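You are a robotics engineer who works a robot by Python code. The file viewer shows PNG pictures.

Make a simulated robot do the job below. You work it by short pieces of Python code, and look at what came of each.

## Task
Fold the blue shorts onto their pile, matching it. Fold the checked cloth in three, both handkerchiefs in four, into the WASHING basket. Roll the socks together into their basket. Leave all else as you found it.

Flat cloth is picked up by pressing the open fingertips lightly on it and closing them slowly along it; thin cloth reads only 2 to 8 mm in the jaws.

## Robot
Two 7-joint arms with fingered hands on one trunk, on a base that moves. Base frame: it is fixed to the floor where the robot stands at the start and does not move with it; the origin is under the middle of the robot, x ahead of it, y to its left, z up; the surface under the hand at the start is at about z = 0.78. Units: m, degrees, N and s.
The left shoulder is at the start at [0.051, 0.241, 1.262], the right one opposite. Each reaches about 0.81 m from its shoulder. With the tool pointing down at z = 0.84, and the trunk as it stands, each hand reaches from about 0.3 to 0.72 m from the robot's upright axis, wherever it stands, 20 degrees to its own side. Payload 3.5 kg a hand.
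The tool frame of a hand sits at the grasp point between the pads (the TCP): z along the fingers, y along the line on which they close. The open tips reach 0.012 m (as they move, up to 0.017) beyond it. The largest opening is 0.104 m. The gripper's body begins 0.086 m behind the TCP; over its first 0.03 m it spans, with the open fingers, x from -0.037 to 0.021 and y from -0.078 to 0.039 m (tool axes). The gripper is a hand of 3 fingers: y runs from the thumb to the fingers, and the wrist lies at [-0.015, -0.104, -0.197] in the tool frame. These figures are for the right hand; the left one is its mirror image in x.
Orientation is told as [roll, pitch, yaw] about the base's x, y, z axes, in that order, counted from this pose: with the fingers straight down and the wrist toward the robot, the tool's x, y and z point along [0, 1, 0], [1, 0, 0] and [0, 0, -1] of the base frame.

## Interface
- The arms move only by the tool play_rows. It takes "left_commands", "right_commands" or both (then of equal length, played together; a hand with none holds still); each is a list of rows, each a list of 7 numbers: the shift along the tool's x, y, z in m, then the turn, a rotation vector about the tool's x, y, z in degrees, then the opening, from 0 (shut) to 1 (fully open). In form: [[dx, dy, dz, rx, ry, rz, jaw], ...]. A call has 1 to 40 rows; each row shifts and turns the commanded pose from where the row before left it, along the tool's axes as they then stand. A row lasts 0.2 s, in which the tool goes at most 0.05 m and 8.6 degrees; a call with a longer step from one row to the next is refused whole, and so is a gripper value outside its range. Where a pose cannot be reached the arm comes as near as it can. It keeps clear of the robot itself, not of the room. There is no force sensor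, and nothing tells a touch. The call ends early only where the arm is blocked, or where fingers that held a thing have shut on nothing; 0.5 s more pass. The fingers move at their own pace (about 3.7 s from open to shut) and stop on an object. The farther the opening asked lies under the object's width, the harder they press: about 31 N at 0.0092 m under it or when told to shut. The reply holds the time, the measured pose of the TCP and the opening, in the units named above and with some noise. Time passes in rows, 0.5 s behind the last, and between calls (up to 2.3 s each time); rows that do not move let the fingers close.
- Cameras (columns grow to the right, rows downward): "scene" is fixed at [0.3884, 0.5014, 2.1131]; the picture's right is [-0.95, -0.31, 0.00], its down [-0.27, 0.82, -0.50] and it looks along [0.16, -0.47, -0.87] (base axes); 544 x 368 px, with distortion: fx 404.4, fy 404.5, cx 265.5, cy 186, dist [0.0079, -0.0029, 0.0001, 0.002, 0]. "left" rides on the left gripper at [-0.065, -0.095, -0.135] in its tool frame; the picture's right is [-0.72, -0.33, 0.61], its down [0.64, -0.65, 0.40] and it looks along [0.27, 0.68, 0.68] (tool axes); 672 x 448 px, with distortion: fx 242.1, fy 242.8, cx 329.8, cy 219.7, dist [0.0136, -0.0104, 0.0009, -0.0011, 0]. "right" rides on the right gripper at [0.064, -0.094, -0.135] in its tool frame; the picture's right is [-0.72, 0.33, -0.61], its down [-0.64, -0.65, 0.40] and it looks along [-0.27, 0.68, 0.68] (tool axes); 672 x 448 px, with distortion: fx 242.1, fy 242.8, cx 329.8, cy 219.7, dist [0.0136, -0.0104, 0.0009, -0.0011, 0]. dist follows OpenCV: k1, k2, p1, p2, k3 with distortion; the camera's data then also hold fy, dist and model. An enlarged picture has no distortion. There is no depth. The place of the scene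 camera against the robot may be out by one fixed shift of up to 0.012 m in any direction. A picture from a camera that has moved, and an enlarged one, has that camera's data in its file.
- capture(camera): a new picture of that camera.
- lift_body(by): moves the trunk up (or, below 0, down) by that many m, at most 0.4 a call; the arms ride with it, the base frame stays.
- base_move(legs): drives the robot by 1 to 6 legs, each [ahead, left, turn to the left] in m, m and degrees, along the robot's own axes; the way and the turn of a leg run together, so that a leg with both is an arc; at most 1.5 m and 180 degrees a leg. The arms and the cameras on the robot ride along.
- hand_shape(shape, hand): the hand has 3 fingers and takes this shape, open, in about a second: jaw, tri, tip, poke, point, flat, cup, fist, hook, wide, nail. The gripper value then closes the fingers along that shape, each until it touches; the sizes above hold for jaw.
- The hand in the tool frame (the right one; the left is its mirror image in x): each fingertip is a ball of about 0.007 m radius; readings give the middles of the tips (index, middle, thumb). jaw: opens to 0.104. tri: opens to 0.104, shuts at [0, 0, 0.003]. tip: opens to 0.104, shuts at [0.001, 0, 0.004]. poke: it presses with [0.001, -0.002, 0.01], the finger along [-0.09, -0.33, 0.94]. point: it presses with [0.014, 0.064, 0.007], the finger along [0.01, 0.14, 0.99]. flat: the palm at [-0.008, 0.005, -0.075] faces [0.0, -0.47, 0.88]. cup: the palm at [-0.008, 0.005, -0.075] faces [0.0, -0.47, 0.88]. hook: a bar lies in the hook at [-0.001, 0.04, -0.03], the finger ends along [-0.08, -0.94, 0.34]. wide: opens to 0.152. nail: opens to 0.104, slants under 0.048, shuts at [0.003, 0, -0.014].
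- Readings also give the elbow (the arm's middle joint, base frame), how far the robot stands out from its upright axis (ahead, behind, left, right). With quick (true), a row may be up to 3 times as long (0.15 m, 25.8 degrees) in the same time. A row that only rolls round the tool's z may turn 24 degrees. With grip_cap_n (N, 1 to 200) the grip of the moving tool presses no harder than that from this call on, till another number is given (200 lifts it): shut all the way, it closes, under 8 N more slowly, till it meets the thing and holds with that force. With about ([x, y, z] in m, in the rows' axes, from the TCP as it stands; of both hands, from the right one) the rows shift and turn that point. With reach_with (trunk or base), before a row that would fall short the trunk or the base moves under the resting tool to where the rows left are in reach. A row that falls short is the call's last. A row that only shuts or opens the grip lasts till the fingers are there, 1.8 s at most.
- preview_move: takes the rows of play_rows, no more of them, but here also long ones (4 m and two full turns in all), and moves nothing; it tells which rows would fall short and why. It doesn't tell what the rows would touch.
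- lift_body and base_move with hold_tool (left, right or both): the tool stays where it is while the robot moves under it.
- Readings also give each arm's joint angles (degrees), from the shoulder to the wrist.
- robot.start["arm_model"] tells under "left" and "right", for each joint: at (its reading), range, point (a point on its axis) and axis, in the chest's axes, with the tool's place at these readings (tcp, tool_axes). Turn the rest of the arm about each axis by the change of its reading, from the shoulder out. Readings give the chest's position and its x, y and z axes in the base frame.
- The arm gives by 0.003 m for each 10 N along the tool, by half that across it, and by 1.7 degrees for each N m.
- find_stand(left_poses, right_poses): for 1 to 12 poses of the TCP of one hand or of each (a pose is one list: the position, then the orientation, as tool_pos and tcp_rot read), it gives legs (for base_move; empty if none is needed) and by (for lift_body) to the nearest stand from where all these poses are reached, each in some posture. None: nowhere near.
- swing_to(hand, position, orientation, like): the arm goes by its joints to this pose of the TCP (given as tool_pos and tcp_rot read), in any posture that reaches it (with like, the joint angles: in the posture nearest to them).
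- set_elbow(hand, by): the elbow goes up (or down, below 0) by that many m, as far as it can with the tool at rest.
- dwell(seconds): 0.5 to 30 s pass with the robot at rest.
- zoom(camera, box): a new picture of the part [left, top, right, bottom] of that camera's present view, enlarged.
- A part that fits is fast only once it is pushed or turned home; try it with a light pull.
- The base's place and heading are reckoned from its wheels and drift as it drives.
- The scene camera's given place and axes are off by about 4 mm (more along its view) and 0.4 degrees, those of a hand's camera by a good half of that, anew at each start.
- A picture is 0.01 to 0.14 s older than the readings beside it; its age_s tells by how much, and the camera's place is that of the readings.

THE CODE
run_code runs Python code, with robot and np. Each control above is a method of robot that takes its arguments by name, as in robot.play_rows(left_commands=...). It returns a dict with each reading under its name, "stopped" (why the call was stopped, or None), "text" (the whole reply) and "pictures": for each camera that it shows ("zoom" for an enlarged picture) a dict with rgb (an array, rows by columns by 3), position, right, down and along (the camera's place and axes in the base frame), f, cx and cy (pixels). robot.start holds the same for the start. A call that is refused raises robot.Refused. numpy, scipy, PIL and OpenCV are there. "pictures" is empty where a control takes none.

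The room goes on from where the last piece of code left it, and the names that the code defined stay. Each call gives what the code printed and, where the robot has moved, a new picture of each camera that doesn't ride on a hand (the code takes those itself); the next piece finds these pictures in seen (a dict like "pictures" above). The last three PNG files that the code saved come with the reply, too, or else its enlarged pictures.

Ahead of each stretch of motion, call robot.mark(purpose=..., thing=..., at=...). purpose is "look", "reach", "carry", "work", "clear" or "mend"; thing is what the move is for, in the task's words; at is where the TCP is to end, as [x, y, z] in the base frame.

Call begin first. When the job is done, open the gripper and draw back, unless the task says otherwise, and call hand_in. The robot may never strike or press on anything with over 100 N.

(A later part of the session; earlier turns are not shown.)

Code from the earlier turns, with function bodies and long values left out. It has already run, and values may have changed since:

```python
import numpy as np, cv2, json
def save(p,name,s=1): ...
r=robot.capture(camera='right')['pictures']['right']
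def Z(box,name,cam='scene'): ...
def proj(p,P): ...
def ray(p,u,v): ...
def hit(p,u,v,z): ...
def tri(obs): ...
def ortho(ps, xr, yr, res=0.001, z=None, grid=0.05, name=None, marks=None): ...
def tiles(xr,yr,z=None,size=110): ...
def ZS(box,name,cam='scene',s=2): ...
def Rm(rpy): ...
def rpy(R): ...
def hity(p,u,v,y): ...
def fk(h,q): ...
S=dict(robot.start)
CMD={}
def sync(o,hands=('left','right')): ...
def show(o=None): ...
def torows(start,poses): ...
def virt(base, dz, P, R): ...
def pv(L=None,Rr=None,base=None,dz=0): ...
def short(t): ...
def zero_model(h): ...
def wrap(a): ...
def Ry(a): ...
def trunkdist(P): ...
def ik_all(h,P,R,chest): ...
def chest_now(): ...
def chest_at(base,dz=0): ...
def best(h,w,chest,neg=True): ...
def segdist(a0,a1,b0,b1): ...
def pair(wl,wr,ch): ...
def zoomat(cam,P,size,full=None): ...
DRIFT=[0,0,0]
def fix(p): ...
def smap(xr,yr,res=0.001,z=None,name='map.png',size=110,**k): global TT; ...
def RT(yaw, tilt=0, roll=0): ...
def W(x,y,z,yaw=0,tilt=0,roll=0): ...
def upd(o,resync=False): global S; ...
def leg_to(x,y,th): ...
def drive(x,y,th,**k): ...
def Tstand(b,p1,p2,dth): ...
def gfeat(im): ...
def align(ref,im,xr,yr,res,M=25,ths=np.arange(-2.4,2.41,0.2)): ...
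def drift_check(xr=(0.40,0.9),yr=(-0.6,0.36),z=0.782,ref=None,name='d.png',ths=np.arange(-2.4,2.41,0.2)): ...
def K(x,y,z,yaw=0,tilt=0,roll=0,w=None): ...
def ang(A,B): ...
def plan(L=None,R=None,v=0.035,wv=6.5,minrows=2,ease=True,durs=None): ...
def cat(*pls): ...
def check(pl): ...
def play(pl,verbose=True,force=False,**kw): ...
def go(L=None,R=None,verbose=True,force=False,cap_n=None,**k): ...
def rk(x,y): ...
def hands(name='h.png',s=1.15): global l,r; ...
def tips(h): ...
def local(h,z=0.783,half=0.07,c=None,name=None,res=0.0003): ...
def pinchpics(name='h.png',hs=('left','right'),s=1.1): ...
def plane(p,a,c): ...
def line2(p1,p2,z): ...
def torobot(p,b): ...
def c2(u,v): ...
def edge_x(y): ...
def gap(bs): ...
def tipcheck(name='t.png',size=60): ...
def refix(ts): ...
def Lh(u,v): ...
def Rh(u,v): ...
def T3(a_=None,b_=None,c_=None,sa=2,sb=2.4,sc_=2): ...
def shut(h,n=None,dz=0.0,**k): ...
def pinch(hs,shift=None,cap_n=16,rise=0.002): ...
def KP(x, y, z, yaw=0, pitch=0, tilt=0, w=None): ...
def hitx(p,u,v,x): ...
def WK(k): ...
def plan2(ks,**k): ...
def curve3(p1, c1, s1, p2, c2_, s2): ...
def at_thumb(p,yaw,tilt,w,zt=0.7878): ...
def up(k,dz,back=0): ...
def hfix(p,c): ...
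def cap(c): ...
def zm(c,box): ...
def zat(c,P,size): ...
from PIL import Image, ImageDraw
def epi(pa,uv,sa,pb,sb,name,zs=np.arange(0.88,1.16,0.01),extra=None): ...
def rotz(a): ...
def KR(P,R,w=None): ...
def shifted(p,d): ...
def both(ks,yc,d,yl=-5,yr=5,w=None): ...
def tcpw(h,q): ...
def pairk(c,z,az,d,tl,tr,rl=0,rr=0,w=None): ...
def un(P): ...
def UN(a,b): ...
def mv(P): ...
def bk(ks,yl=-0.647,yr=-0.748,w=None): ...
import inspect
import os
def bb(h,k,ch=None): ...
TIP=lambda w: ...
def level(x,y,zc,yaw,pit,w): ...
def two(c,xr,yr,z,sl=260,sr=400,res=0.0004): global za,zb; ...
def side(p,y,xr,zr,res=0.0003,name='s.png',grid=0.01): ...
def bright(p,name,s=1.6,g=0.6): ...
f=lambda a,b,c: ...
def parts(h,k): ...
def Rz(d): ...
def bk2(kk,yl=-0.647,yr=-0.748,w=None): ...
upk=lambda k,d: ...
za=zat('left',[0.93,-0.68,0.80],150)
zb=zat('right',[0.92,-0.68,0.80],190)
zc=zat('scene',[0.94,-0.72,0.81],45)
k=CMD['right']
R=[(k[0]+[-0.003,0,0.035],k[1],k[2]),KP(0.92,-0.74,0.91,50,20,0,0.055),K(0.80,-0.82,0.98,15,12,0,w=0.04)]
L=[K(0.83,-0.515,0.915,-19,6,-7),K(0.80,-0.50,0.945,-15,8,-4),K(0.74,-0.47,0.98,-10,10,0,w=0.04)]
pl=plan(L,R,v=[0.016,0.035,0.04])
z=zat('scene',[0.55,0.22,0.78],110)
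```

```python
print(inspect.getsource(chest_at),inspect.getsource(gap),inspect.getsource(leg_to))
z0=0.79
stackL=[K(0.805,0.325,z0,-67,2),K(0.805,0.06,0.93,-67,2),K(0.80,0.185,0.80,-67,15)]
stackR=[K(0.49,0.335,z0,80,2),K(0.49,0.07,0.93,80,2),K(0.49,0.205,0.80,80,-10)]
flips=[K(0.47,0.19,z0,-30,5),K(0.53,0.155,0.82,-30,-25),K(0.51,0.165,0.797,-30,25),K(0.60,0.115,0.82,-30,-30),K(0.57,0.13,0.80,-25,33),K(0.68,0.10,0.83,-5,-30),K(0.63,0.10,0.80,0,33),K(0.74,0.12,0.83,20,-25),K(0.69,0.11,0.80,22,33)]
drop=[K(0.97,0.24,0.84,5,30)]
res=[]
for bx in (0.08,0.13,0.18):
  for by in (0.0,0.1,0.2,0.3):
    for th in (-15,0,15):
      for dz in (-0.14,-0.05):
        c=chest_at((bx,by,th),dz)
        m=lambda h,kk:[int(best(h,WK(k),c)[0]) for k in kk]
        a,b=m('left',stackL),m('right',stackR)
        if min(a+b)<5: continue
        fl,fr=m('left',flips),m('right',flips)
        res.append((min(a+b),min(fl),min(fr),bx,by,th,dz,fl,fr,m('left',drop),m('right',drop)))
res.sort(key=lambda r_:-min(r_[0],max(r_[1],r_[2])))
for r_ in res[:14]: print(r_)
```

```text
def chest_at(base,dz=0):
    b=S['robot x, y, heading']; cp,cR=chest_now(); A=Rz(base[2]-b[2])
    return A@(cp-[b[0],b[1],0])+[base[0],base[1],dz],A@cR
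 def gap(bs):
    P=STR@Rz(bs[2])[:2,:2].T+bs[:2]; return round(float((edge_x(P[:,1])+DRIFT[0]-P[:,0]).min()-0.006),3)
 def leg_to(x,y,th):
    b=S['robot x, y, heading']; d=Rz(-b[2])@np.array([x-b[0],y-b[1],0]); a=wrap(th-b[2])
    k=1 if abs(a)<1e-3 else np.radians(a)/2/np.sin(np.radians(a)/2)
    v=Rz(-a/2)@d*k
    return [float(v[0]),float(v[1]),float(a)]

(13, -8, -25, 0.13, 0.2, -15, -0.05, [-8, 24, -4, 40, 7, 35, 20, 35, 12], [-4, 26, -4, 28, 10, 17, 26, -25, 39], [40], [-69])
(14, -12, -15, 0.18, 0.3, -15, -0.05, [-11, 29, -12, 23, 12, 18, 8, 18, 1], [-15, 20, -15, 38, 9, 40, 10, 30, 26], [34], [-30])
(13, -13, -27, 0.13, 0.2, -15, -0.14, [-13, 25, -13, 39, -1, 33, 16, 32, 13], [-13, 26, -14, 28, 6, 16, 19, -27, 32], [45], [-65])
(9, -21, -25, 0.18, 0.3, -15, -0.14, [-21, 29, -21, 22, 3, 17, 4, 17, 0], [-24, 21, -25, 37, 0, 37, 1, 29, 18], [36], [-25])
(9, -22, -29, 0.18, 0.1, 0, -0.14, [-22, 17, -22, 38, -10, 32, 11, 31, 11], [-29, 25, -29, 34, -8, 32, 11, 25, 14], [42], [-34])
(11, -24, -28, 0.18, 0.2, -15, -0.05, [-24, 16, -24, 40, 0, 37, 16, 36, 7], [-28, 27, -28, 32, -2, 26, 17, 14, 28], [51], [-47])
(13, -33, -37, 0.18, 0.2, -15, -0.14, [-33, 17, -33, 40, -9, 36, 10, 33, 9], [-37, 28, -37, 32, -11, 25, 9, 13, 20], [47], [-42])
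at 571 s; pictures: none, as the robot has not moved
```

```python
res=[]
for bx in (0.05,0.10,0.15,0.19):
  for by in (-0.1,0.0,0.1,0.2,0.3,0.4):
    for th in (-30,-15,0,15):
      for dz in (0,0.07,0.14):
        c=chest_at((bx,by,th),dz)
        m=lambda h,kk:[int(best(h,WK(k),c)[0]) for k in kk]
        a=m('left',stackL)
        if min(a)<5: continue
        b=m('right',stackR)
        if min(b)<5: continue
        fl,fr=m('left',flips),m('right',flips)
        res.append((min(a+b),min(fl),min(fr),bx,by,th,dz,fl,fr,m('left',drop),m('right',drop)))
res.sort(key=lambda r_:-min(r_[0],max(r_[1],r_[2])))
for r_ in res[:16]: print(r_)
```

```text
(13, 14, -33, 0.15, 0.2, -15, 0.14, [14, 37, 17, 38, 41, 31, 28, 30, 16], [9, 26, 7, 27, 18, 12, 38, -33, 39], [-20], [-88])
(15, 13, -55, 0.15, 0.3, -30, 0.14, [20, 40, 22, 41, 37, 37, 22, 38, 13], [19, 25, 22, 17, 27, -32, 37, -55, 30], [18], [-102])
(10, 14, -70, 0.1, 0.3, -30, 0.07, [14, 38, 21, 43, 34, 37, 25, 30, 16], [16, 20, 20, 8, 24, -46, 34, -70, 27], [9], [-113])
(16, 9, -46, 0.15, 0.3, -30, 0.07, [9, 31, 12, 43, 30, 41, 20, 41, 12], [9, 26, 12, 20, 29, -22, 41, -46, 37], [41], [-90])
(7, 9, -79, 0.1, 0.3, -30, 0.14, [27, 44, 35, 40, 44, 26, 27, 11, 9], [21, 17, 19, -17, 21, -56, 29, -79, 14], [-30], [-125])
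(6, 13, -4, 0.19, 0.1, 0, 0.14, [13, 30, 18, 37, 31, 29, 35, 28, 20], [1, 25, -4, 33, 3, 30, 35, 19, 44], [-20], [-65])
(6, 5, -5, 0.15, 0.1, 0, 0.07, [5, 29, 13, 36, 24, 28, 36, 25, 21], [0, 25, -5, 33, 4, 28, 36, 16, 46], [-22], [-67])
(11, 4, -65, 0.1, 0.3, -30, 0, [4, 33, 9, 42, 22, 39, 21, 38, 14], [13, 20, 14, 12, 25, -41, 37, -65, 33], [31], [-104])
(17, -24, 4, 0.19, 0.3, -15, 0.14, [8, 28, 10, 18, 30, 10, 7, 8, -24], [4, 34, 7, 43, 25, 36, 43, 23, 57], [-23], [-56])
(15, 3, -23, 0.15, 0.2, -15, 0.07, [3, 28, 6, 40, 26, 35, 27, 35, 15], [0, 26, 2, 29, 17, 18, 41, -23, 45], [28], [-75])
(19, 3, -36, 0.19, 0.3, -30, 0.14, [3, 35, 6, 40, 26, 39, 17, 41, 10], [3, 29, 6, 25, 30, 4, 42, -36, 37], [39], [-85])
(10, 0, -41, 0.1, 0.2, -15, 0, [0, 31, 5, 39, 18, 32, 27, 30, 16], [7, 24, 3, 24, 15, 1, 39, -41, 43], [7], [-88])
(16, 0, -40, 0.15, 0.3, -30, 0, [0, 25, 1, 41, 19, 39, 17, 38, 10], [0, 26, 1, 22, 27, -16, 36, -40, 41], [49], [-80])
(28, -1, -20, 0.19, 0.4, -30, 0, [8, 30, 8, 25, 21, 22, 7, 24, -1], [7, 31, 8, 39, 19, 24, 28, -20, 50], [42], [-53])
(12, -2, -6, 0.19, 0.3, -15, 0.07, [-2, 28, 0, 21, 25, 16, 12, 16, -2], [-6, 25, -3, 40, 18, 40, 28, 29, 42], [24], [-41])
(14, -3, -7, 0.19, 0.2, -15, 0.14, [-3, 31, -1, 38, 23, 34, 25, 35, 13], [-7, 28, -5, 31, 15, 22, 41, 4, 44], [28], [-72])
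at 571 s; pictures: none, as the robot has not moved
```

```python
stackL=[K(0.80,0.318,z0,-90,2),K(0.80,0.04,0.95,-90,2),K(0.80,0.18,0.80,-90,-10)]
stackR=[K(0.495,0.33,z0,86,2),K(0.495,0.055,0.95,86,2),K(0.495,0.20,0.80,86,10)]
for bs in [(0.16,0.27,-24),(0.15,0.27,-24),(0.17,0.30,-25),(0.17,0.33,-30),(0.16,0.22,-18),(0.18,0.27,-20)]:
  for dz in (0.05,0.10):
    c=chest_at(bs,dz); m=lambda h,kk:[int(best(h,WK(k),c)[0]) for k in kk]
    print(bs,dz,gap(bs),m('left',stackL),m('right',stackR),m('left',flips),m('left',drop))
```

```text
(0.16, 0.27, -24) 0.05 0.084 [54, 26, 40] [18, 30, 41] [0, 28, 2, 40, 26, 38, 19, 38, 10] [44]
(0.16, 0.27, -24) 0.1 0.084 [45, 22, 31] [18, 31, 42] [7, 33, 9, 39, 31, 36, 21, 37, 12] [32]
(0.15, 0.27, -24) 0.05 0.094 [50, 19, 35] [17, 32, 43] [4, 29, 6, 40, 26, 37, 21, 38, 11] [40]
(0.15, 0.27, -24) 0.1 0.094 [41, 14, 24] [16, 34, 41] [11, 35, 14, 39, 33, 35, 22, 36, 13] [27]
(0.17, 0.3, -25) 0.05 0.074 [58, 23, 41] [23, 30, 39] [0, 32, 3, 36, 26, 34, 16, 35, 8] [44]
(0.17, 0.3, -25) 0.1 0.074 [49, 19, 31] [22, 32, 46] [8, 37, 10, 35, 30, 32, 17, 33, 10] [32]
(0.17, 0.33, -30) 0.05 0.07 [62, 26, 44] [22, 38, 44] [5, 33, 7, 38, 26, 36, 14, 38, 8] [46]
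(0.17, 0.33, -30) 0.1 0.07 [54, 22, 35] [22, 40, 43] [13, 38, 15, 37, 30, 34, 16, 36, 9] [35]
(0.16, 0.22, -18) 0.05 0.091 [46, 25, 37] [16, 21, 37] [-4, 25, -1, 41, 22, 37, 23, 37, 12] [41]
(0.16, 0.22, -18) 0.1 0.091 [36, 21, 26] [15, 23, 42] [3, 30, 6, 40, 32, 36, 25, 36, 14] [29]
(0.18, 0.27, -20) 0.05 0.07 [56, 25, 41] [24, 20, 32] [-6, 30, -4, 35, 22, 32, 16, 33, 7] [44]
(0.18, 0.27, -20) 0.1 0.07 [47, 22, 31] [24, 22, 39] [0, 35, 3, 34, 27, 30, 18, 31, 9] [32]
at 571 s; pictures: none, as the robot has not moved
```

```python
robot.mark(purpose="reach",thing="socks",at=[0.80,0.32,0.95])
BS=(0.155,0.29,-27)
o=upd(robot.lift_body(by=0.10),True); show()
def rel(k,bs):
    b=S['robot x, y, heading']; A=Rz(b[2]-bs[2]); return (A@(k[0]-[bs[0],bs[1],0])+[b[0],b[1],0],A@k[1],k[2])
kL=rel(K(0.78,0.30,0.95,-85,4,w=0.036),BS); kR=rel(K(0.52,0.24,0.95,70,6,w=0.036),BS)
print(kL[0],kR[0],bb('left',kL),bb('right',kR))
pl=plan([kL],[kR],v=0.04); print(check(pl))
o=play(pl)
hands()
```

```text
t 573.0 base [0.2115, -0.6966, 5.7] chest [0.251, -0.6924, 1.2226]
left [0.7412, -0.4706, 1.0783] [-0.2, -9.8, -9.9] w 0.0391 err [0. 0. 0.] q [65.3, 39.5, -42.4, 113.9, 45.4, -85.9, 36.6] el [0.448, -0.253, 1.111]
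right [0.8003, -0.8212, 1.0783] [0.0, -11.7, 15.2] w 0.0409 err [0. 0. 0.] q [64.6, 37.1, -41.4, 110.7, 38.8, -86.6, 38.6] el [0.535, -1.073, 1.105]
[ 0.732  -0.3505  0.95  ] [ 0.5457 -0.5415  0.95  ] (57.8, [74, 57, -72, 81, 106, -55, -45]) (35.8, [81, 13, -89, 103, 81, -48, -10])
(15, 'every row is in reach')
t 576.5 base [0.2115, -0.6966, 5.7] chest [0.2503, -0.6924, 1.2227]
left [0.7319, -0.3503, 0.9524] [0.1, -4.1, -52.1] w 0.0365 err [-0.1  0.2  2.4] q [54.7, 49.0, -37.7, 81.4, 87.9, -70.9, -42.6] el [0.396, -0.219, 1.096]
right [0.5466, -0.5409, 0.95] [-0.3, -5.9, 102.8] w 0.0362 err [0.9 0.6 0. ] q [59.9, 8.1, -66.4, 102.4, 67.7, -70.2, -17.1] el [0.544, -0.921, 1.049]
at 576 s; pictures: scene, h.png
```

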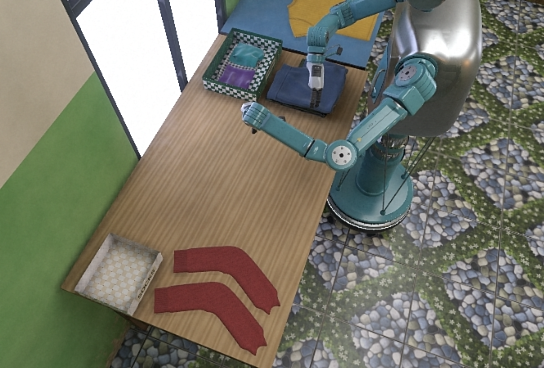

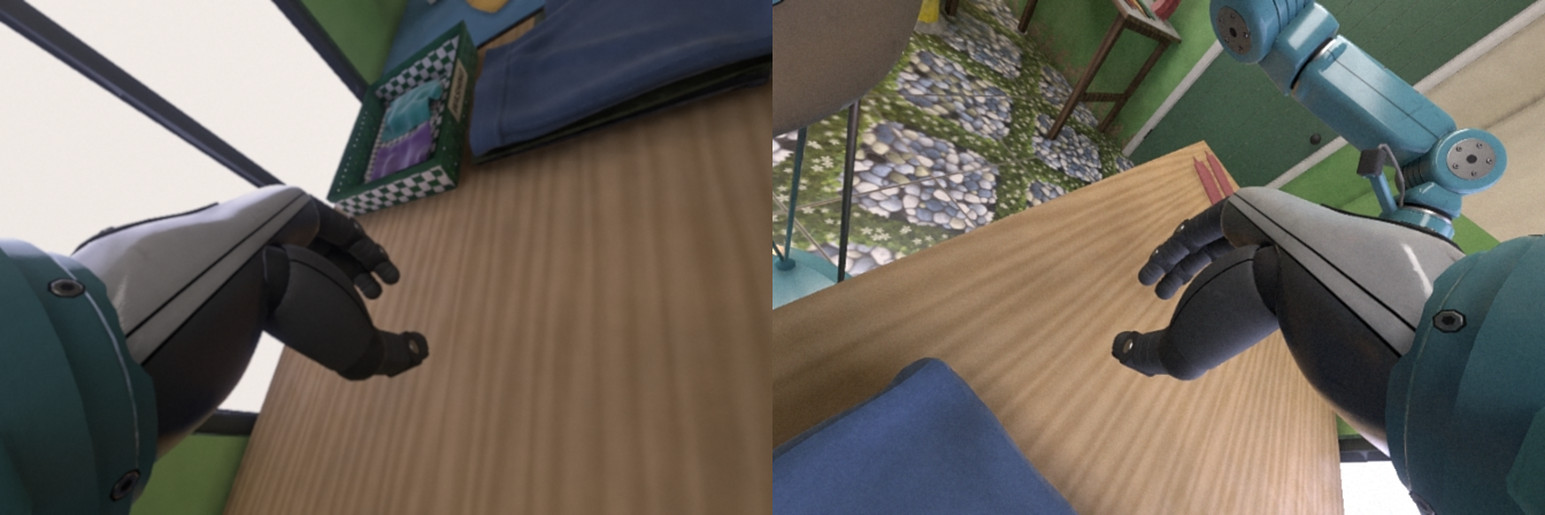

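```python
d=hit(r,242,119,0.0); print('side table leg',d)
m=smap((0.42,1.08),(-0.97,-0.55),0.0008,0.82,'m.png',size=90)
assert d[1]>1.0
robot.mark(purpose="reach",thing="socks",at=[0.78,0.30,0.95])
o=drive(*BS)
print(o['text'][:300])
hands()
```

```text
side table leg [-0.236   0.7136  0.    ]
Traceback (most recent call last):
  File "code273", line 3, in <module>
    assert d[1]>1.0
           ^^^^^^^^
AssertionError
at 576 s; pictures: m.png
```

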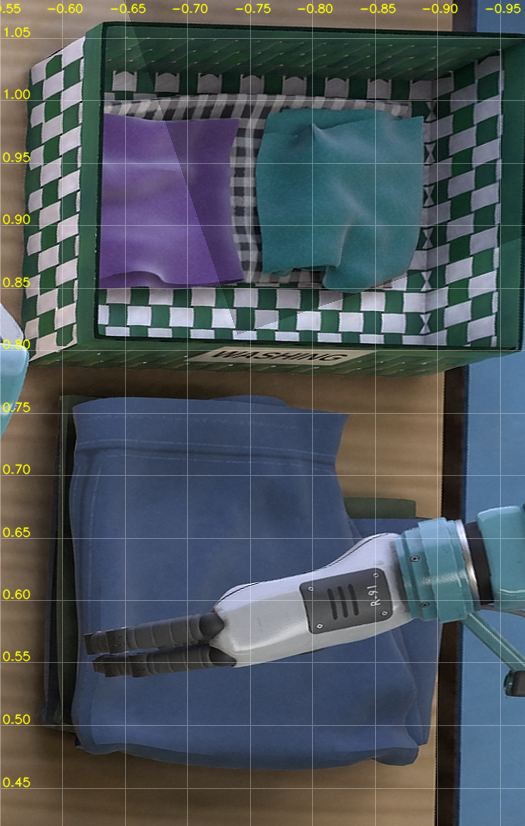

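```python
ortho([r],(-0.8,0.6),(-0.4,1.4),0.002,0.0,name='m.png',grid=0.1)
z=zm('right',[180,0,400,150]); save(z,'z.png',1.6)
print([ (k_,v_) for k_,v_ in S.items() if 'stand' in k_ or 'out' in k_])
```

```text
[("left joints allow a turn about the tool's z of", [70.0, -220.0]), ("right joints allow a turn about the tool's z of", [90.0, -100.0]), ('stands out', [0.6, 0.24, 0.53, 0.32])]
at 576 s; pictures: m.png, z.png
```

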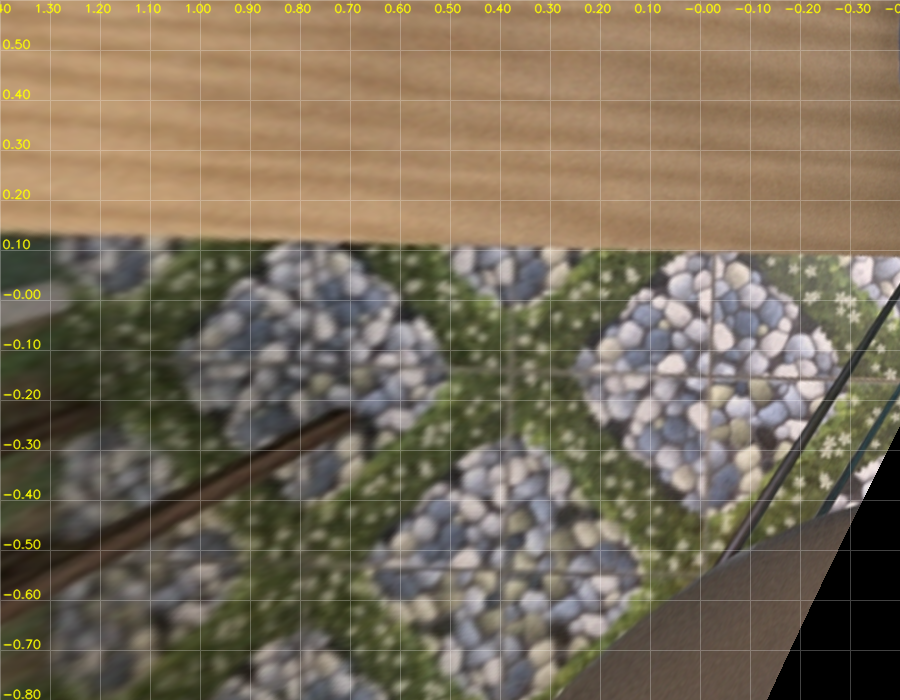

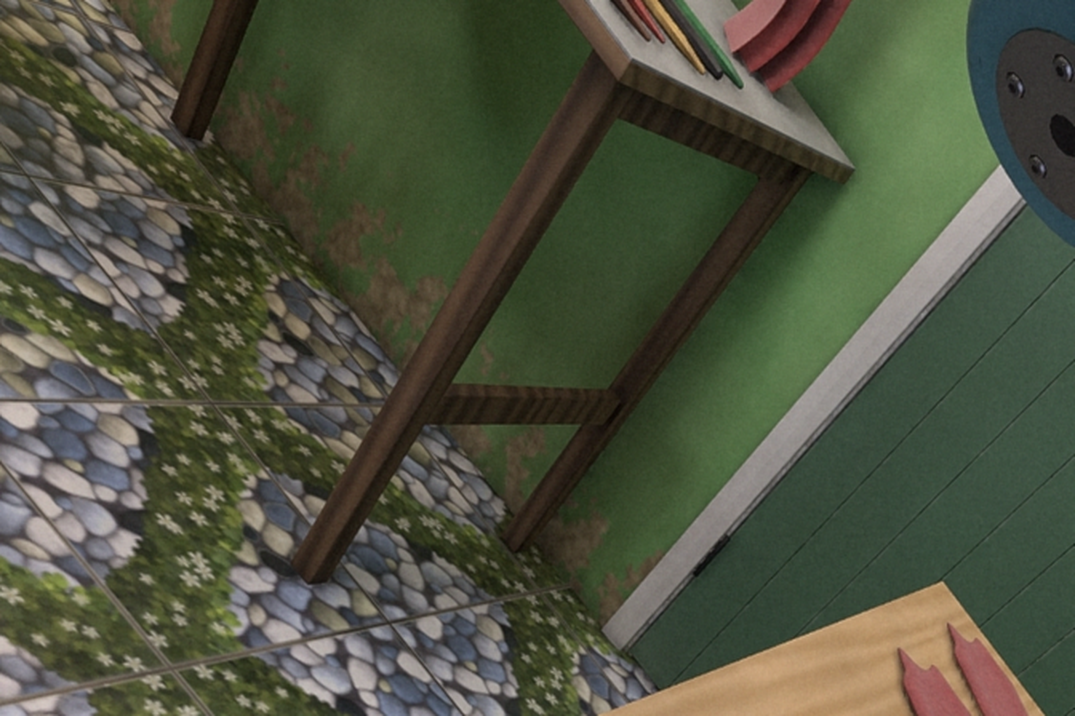

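```python
robot.mark(purpose="reach",thing="socks",at=[0.78,0.30,0.95])
o=drive(*BS)
print(o['text'][:200])
hands()
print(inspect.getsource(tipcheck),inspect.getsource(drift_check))
```

```text
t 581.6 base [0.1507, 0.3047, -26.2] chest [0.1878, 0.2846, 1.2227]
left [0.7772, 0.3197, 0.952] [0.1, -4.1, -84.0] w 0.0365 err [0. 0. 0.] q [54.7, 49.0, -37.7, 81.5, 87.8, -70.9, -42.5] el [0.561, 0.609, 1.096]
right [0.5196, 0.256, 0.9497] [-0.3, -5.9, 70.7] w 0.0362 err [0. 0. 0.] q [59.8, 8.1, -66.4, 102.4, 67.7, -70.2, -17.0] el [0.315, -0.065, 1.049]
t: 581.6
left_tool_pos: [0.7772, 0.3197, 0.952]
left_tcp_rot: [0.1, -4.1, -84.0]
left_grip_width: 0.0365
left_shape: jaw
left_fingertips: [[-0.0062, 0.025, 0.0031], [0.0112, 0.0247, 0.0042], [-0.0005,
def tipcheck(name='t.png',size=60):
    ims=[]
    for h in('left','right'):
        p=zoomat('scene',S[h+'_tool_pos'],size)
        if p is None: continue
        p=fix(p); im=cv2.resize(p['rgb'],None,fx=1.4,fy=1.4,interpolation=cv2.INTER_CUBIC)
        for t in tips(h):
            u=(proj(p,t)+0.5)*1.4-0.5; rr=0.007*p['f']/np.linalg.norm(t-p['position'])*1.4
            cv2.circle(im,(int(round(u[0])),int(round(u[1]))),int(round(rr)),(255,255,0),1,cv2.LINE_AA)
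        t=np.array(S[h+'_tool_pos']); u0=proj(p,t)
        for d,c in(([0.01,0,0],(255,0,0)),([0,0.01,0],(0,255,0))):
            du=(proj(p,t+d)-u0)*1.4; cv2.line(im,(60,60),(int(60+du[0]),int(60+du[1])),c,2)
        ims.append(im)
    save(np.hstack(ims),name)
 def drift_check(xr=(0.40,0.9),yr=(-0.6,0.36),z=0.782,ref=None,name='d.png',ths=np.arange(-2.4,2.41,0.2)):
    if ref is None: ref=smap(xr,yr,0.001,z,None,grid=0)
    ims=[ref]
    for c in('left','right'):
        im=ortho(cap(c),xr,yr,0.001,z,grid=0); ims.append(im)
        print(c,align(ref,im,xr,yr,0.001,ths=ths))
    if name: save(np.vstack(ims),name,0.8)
at 582 s; pictures: scene, h.png
```

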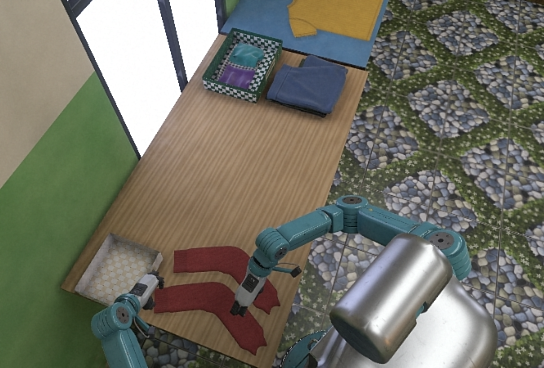

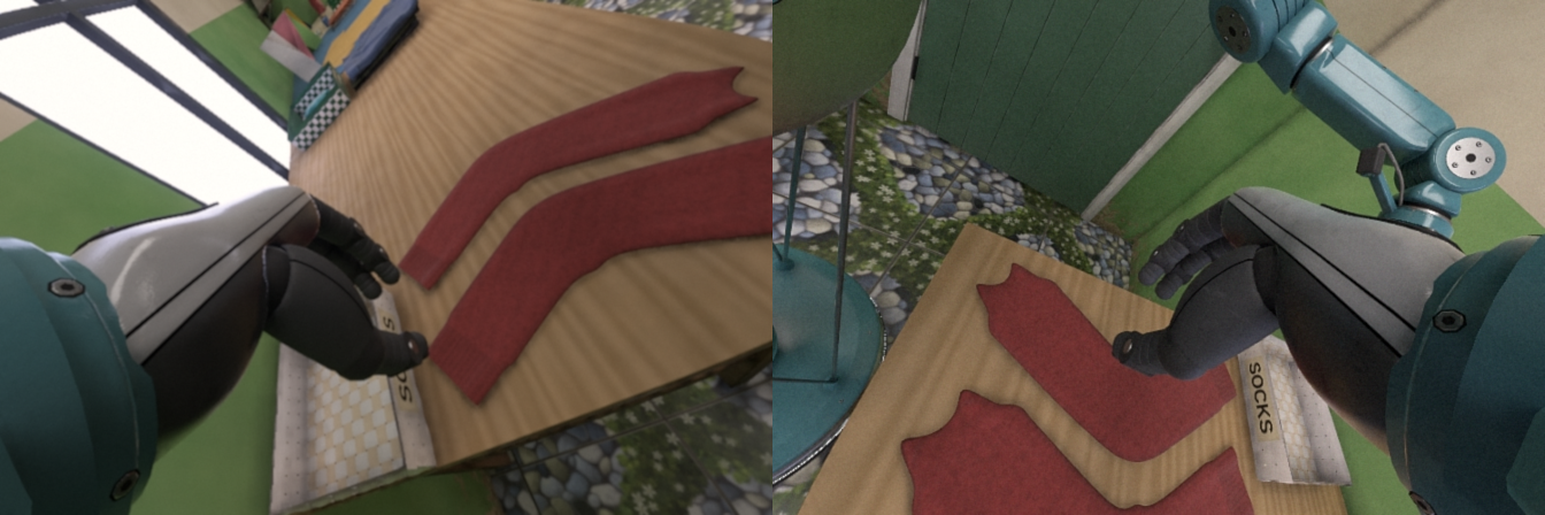

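```python
xr,yr=(0.40,0.92),(-0.02,0.42)
ims=[]
smap(xr,yr,0.001,0.783,'a.png',size=90); ims.append(np.array(Image.open('a.png')))
for c in ('left','right'):
    ortho([cap(c)],xr,yr,0.001,0.783,name='a.png'); ims.append(np.array(Image.open('a.png')))
os.remove('a.png'); save(np.hstack(ims),'m.png',1.15)
tipcheck()
```

```text
at 582 s; pictures: m.png, t.png
```

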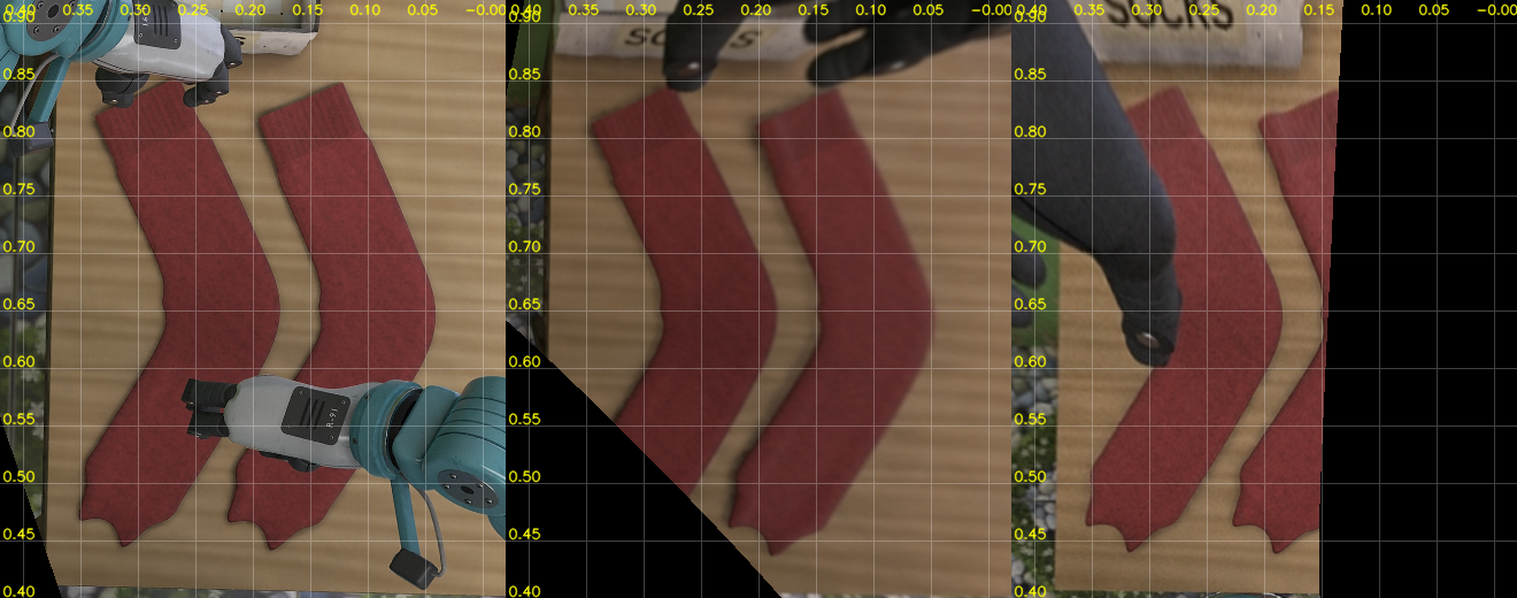

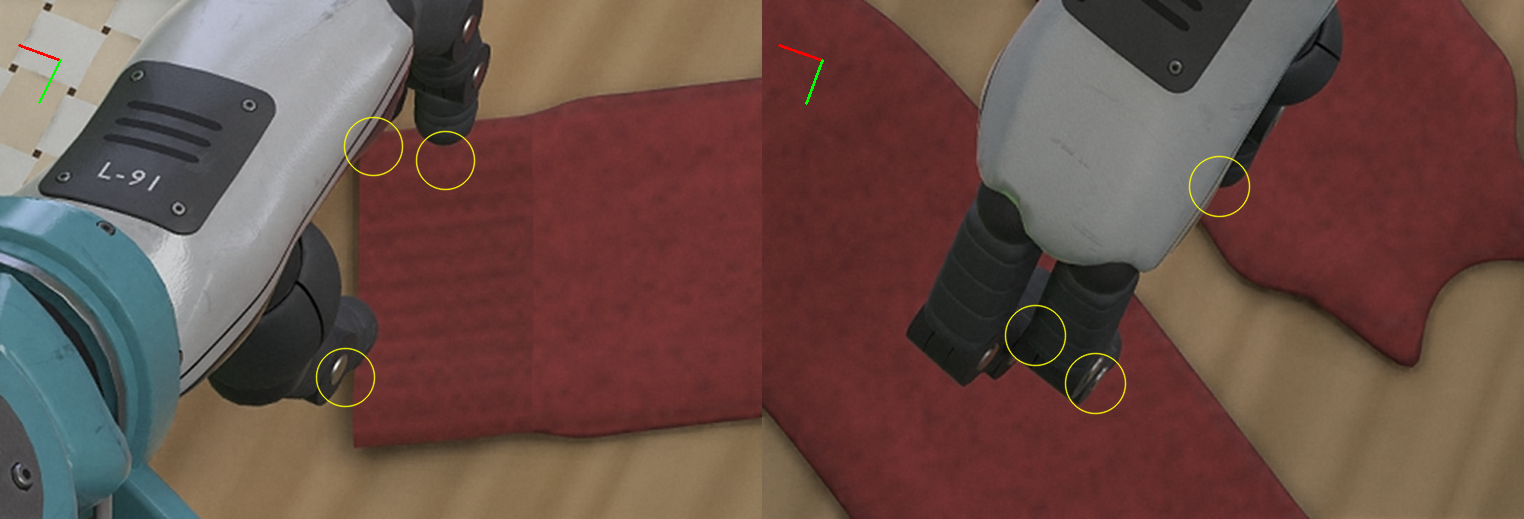

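```python
def redmask(im):
    a=im.astype(float); return ((a[...,0]>1.6*a[...,1])&(a[...,0]>45)&(abs(a[...,1]-a[...,2])<0.3*a[...,1]+6)).astype(np.float32)
ref=smap(xr,yr,0.001,0.783,None,size=90,grid=0); mr=redmask(ref)
for c in ('left','right'):
    im=ortho([cap(c)],xr,yr,0.001,0.783,grid=0); mi=redmask(im)
    sc=[((np.roll(mr,(a,b),(0,1))*mi).sum(),a,b) for a in range(-12,13) for b in range(-14,15)]
    s_=max(sc); print(c,'dx',-s_[1],'dy',-s_[2],'mm')
print(DRIFT)
```

```text
left dx -7 dy 7 mm
right dx -6 dy 8 mm
[-0.006, 0.0105, 0.7]
at 582 s; pictures: 1569_zoom.png, 1570_zoom.png, 1571_zoom.png
```

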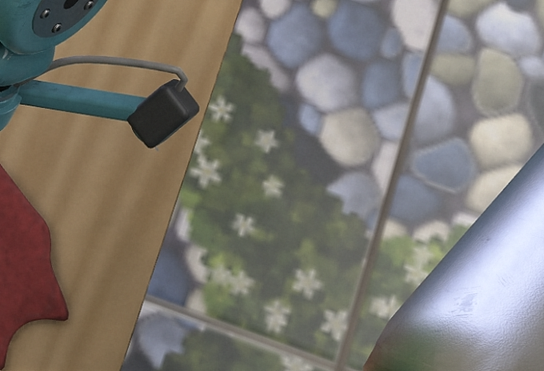

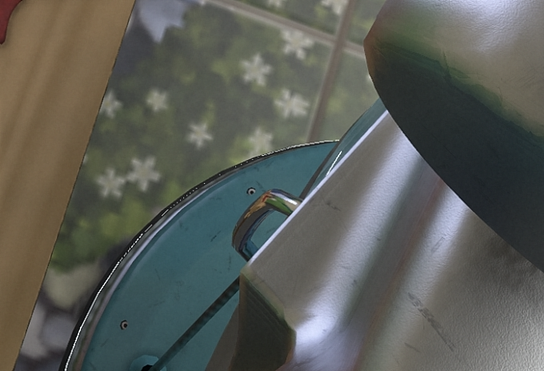

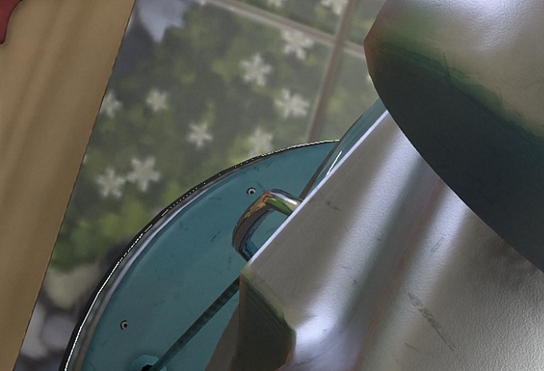

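```python
DRIFT[0]+=-0.0055; DRIFT[1]+=0.0075
sync(S,('left','right'))
robot.mark(purpose="reach",thing="socks: the left sock's cuff and toe",at=[0.796,0.3175,0.791])
L=[K(0.794,0.318,0.85,-82,3,w=0.036),K(0.796,0.3175,0.808,-82,3),K(0.796,0.3175,0.7908,-82,3)]
R=[K(0.499,0.32,0.85,82,1,w=0.036),K(0.495,0.335,0.808,85,0),K(0.495,0.335,0.7908,85,0)]
pl=plan(L,R,v=[0.04,0.02,0.008]); print(check(pl))
o=play(pl); print(tips('left'),tips('right'))
za=zat('left',[0.796,0.3175,0.785],220); zb=zat('right',[0.495,0.335,0.785],220)
save(np.hstack([za['rgb'],zb['rgb']]),'h.png',1.15)
```

```text
(9, 'every row is in reach')
t 583.9 base [0.1505, 0.3044, -26.2] chest [0.1865, 0.2839, 1.2227]
left [0.7953, 0.3173, 0.7935] [0.2, -2.9, -82.1] w 0.0365 err [-0.7 -0.2  2.7] q [48.3, 36.0, -39.3, 55.2, 85.7, -58.9, -63.6] el [0.55, 0.555, 1.045]
right [0.4941, 0.3347, 0.7924] [-0.1, 0.1, 85.0] w 0.0365 err [-0.9 -0.3  1.6] q [55.5, -5.9, -87.4, 75.8, 69.6, -55.0, -36.5] el [0.327, 0.013, 1.026]
[[0.7926 0.2916 0.7916]
 [0.8098 0.2942 0.7906]
 [0.7914 0.3424 0.7887]] [[0.49   0.3605 0.7884]
 [0.507  0.3591 0.7878]
 [0.4917 0.3081 0.7895]]
at 584 s; pictures: scene, h.png
```

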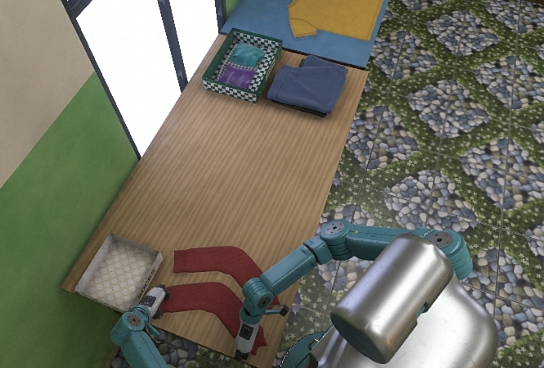

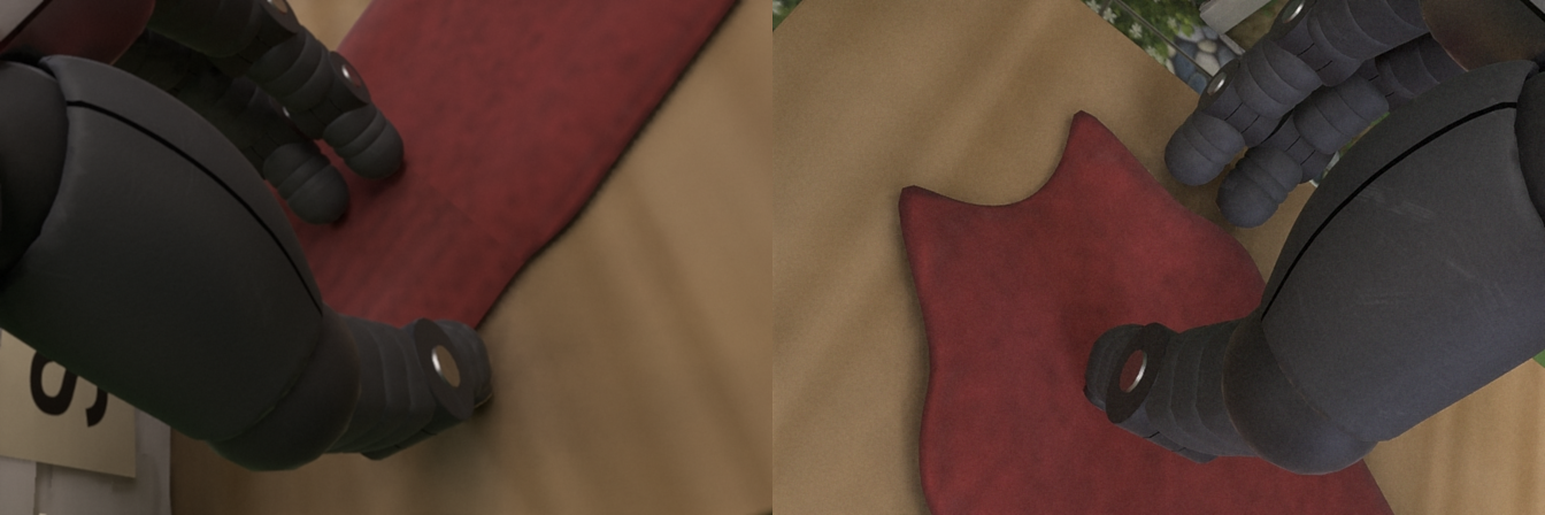

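```python
robot.mark(purpose="work",thing="socks: pinch the left sock",at=[0.795,0.327,0.793])
o=pinch(['left','right'],{'left':-0.010,'right':0.010},16,0.0025)
za=zat('left',[0.796,0.3175,0.785],260); zb=zat('right',[0.495,0.335,0.785],260)
save(np.hstack([za['rgb'],zb['rgb']]),'h.png',1.15)
z=zat('scene',[0.65,0.25,0.79],190); save(z,'z.png',2)
```

```text
t 586.8 base [0.1505, 0.3044, -26.2] chest [0.187, 0.2839, 1.2225]
left [0.7941, 0.3272, 0.7936] [0.1, -2.9, -82.1] w 0.0075 err [-0.5 -0.2  0.3] q [47.2, 37.4, -38.6, 56.5, 86.4, -59.2, -63.9] el [0.547, 0.563, 1.045]
right [0.4953, 0.3444, 0.7939] [-0.1, 0.1, 85.0] w 0.0075 err [-0.6 -0.6  0.6] q [55.4, -7.5, -87.4, 74.5, 69.1, -55.0, -36.0] el [0.329, 0.022, 1.027]
left [[-0.0061, 0.0082, 0.0029], [0.0109, 0.0093, 0.0036], [-0.0008, -0.0045, 0.0007]]
right [[0.0061, 0.0089, 0.0032], [-0.0113, 0.0082, 0.0035], [0.0016, -0.0052, -0.0001]]
Traceback (most recent call last):
  File "code279", line 5, in <module>
    z=zat('scene',[0.65,0.25,0.79],190); save(z,'z.png',2)
  File "code96", line 10, in zat
    p=zoomat(c,P,size); return None if p is None else hfix(p,c)
  File "code10", line 4, in zoomat
    H,W=full['rgb'].shape[:2]
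        ~~~~^^^^^^^
TypeError: list indices must be integers or slices, not str
at 587 s; pictures: scene, h.png
```

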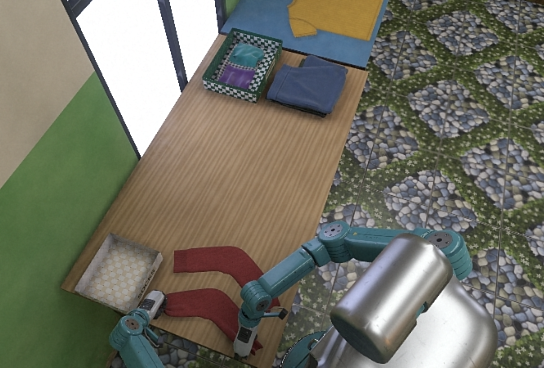

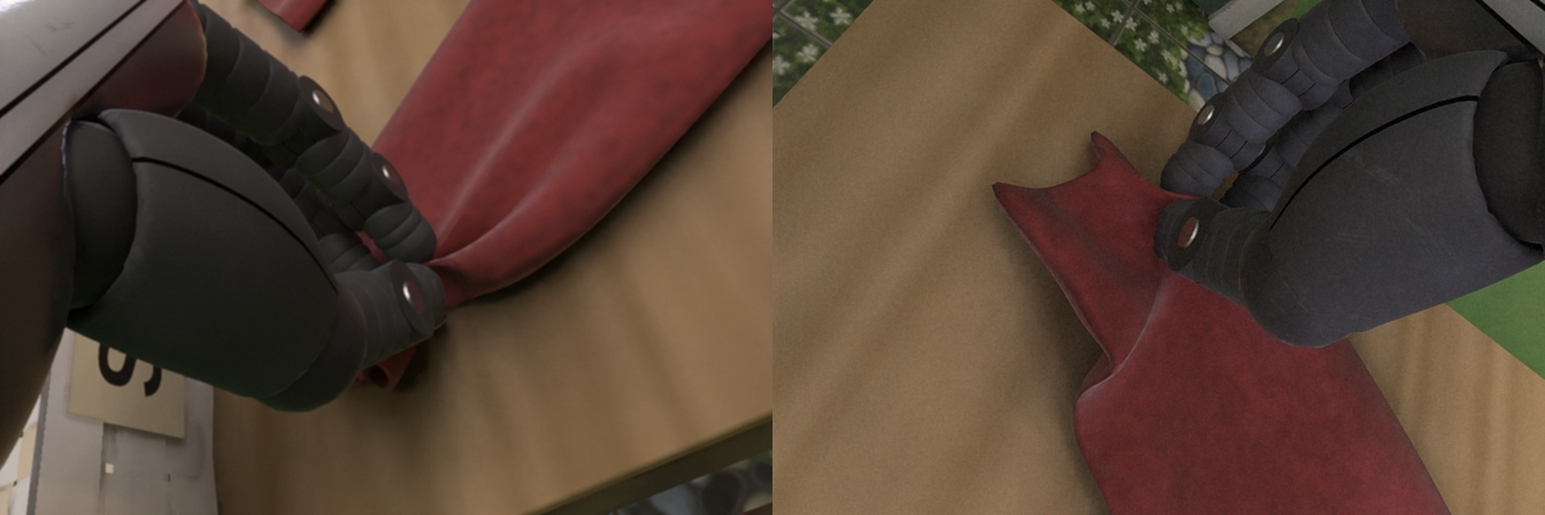

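```python
sc=robot.start['pictures']['scene']
robot.mark(purpose="carry",thing="socks: the left sock onto the right one",at=[0.793,0.20,0.955])
L=[K(0.794,0.30,0.83,-85,3),K(0.793,0.235,0.895,-90,2),K(0.792,0.185,0.955,-92,2)]
R=[K(0.496,0.318,0.83,85,1),K(0.495,0.255,0.895,85,2),K(0.494,0.208,0.955,85,2)]
pl=plan(L,R,v=0.028); print(check(pl))
o=play(pl); print(S['left_fingertips'],S['right_fingertips'])
hands()
z=zat('scene',[0.65,0.17,0.85],190); save(z,'z.png',2)
```

```text
(10, 'every row is in reach')
t 589.3 base [0.1505, 0.3044, -26.2] chest [0.187, 0.2839, 1.223]
left [0.7908, 0.1847, 0.955] [0.1, -2.0, -91.9] w 0.0058 err [-1.2 -0.3  0. ] q [70.7, 24.9, -46.2, 55.6, 81.1, -73.9, -49.3] el [0.594, 0.472, 1.115]
right [0.4928, 0.2075, 0.9555] [-0.2, -2.1, 84.8] w 0.0046 err [-1.2 -0.5  0.5] q [69.4, 15.9, -72.5, 103.0, 86.0, -70.3, -32.1] el [0.315, -0.11, 1.093]
[[-0.0054, 0.0076, 0.003], [0.0113, 0.0054, 0.0028], [-0.0008, -0.0045, 0.0007]] [[0.0059, 0.0086, 0.0043], [-0.0112, 0.0064, 0.0027], [0.0014, -0.0042, 0.0006]]
at 590 s; pictures: scene, h.png, z.png
```

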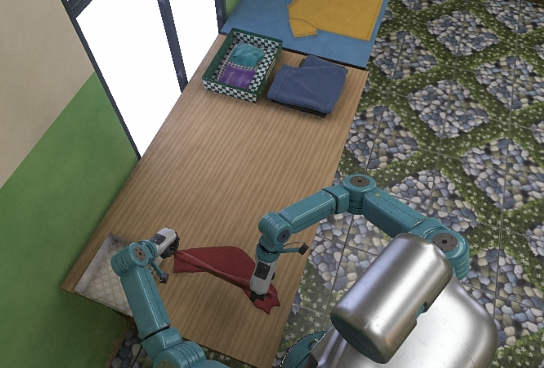

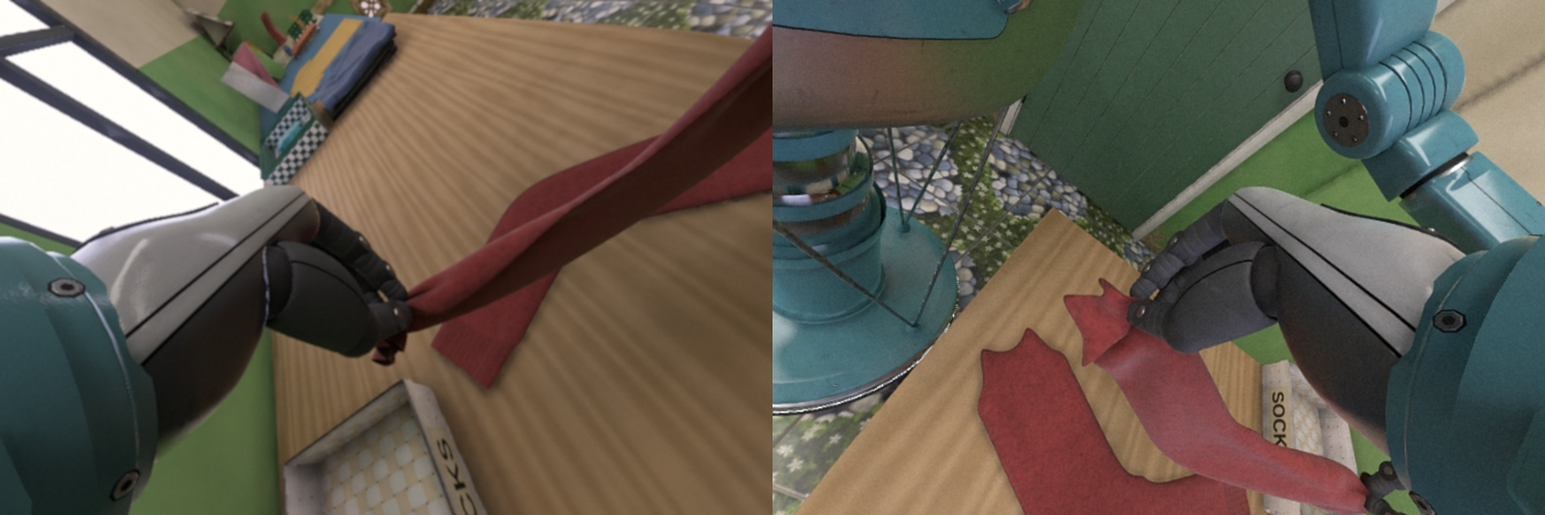

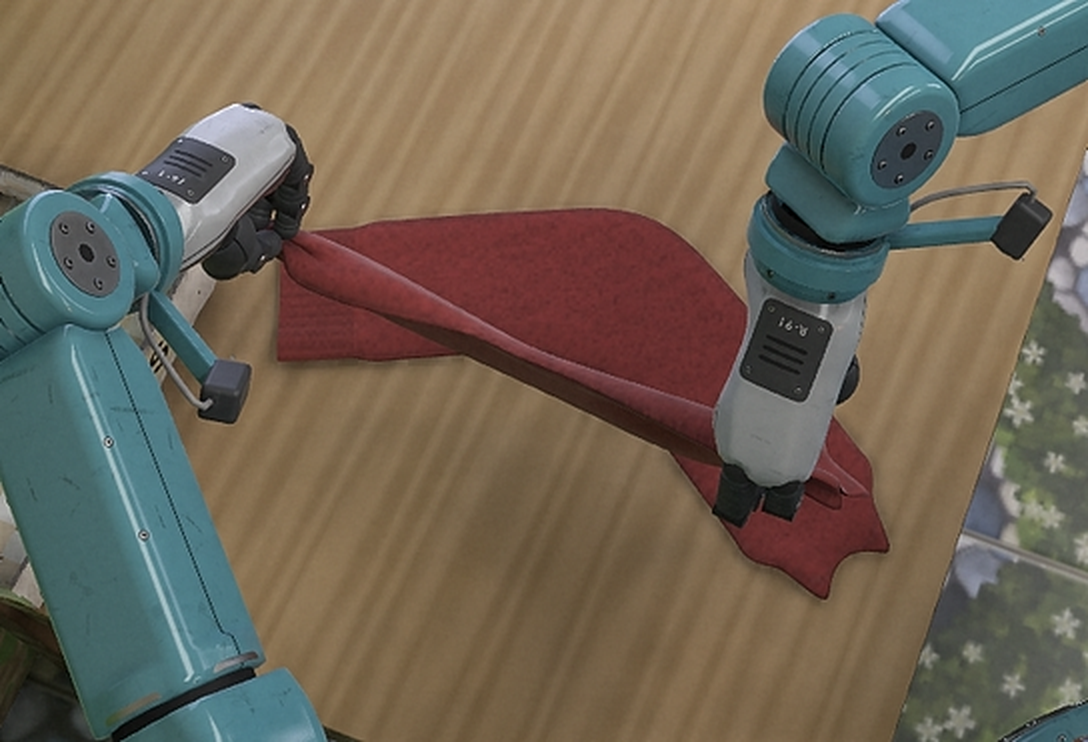

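```python
za=zat('left',[0.645,0.19,0.87],330); zb=zat('right',[0.645,0.19,0.87],330); zc=zat('scene',[0.645,0.19,0.87],120)
def sidey(p,y,xr,zr,name,res=0.0005): side(p,y,xr,zr,res,name,0.02)
sidey(cap('right'),0.197,(0.42,0.86),(0.78,0.99),'s1.png'); sidey(cap('left'),0.197,(0.42,0.86),(0.78,0.99),'s2.png')
save(np.vstack([np.array(Image.open('s1.png')),np.array(Image.open('s2.png'))]),'s.png',1.2); os.remove('s1.png'); os.remove('s2.png')
bright(zc,'zc.png',2,0.75)
```

```text
at 590 s; pictures: s.png, zc.png
```

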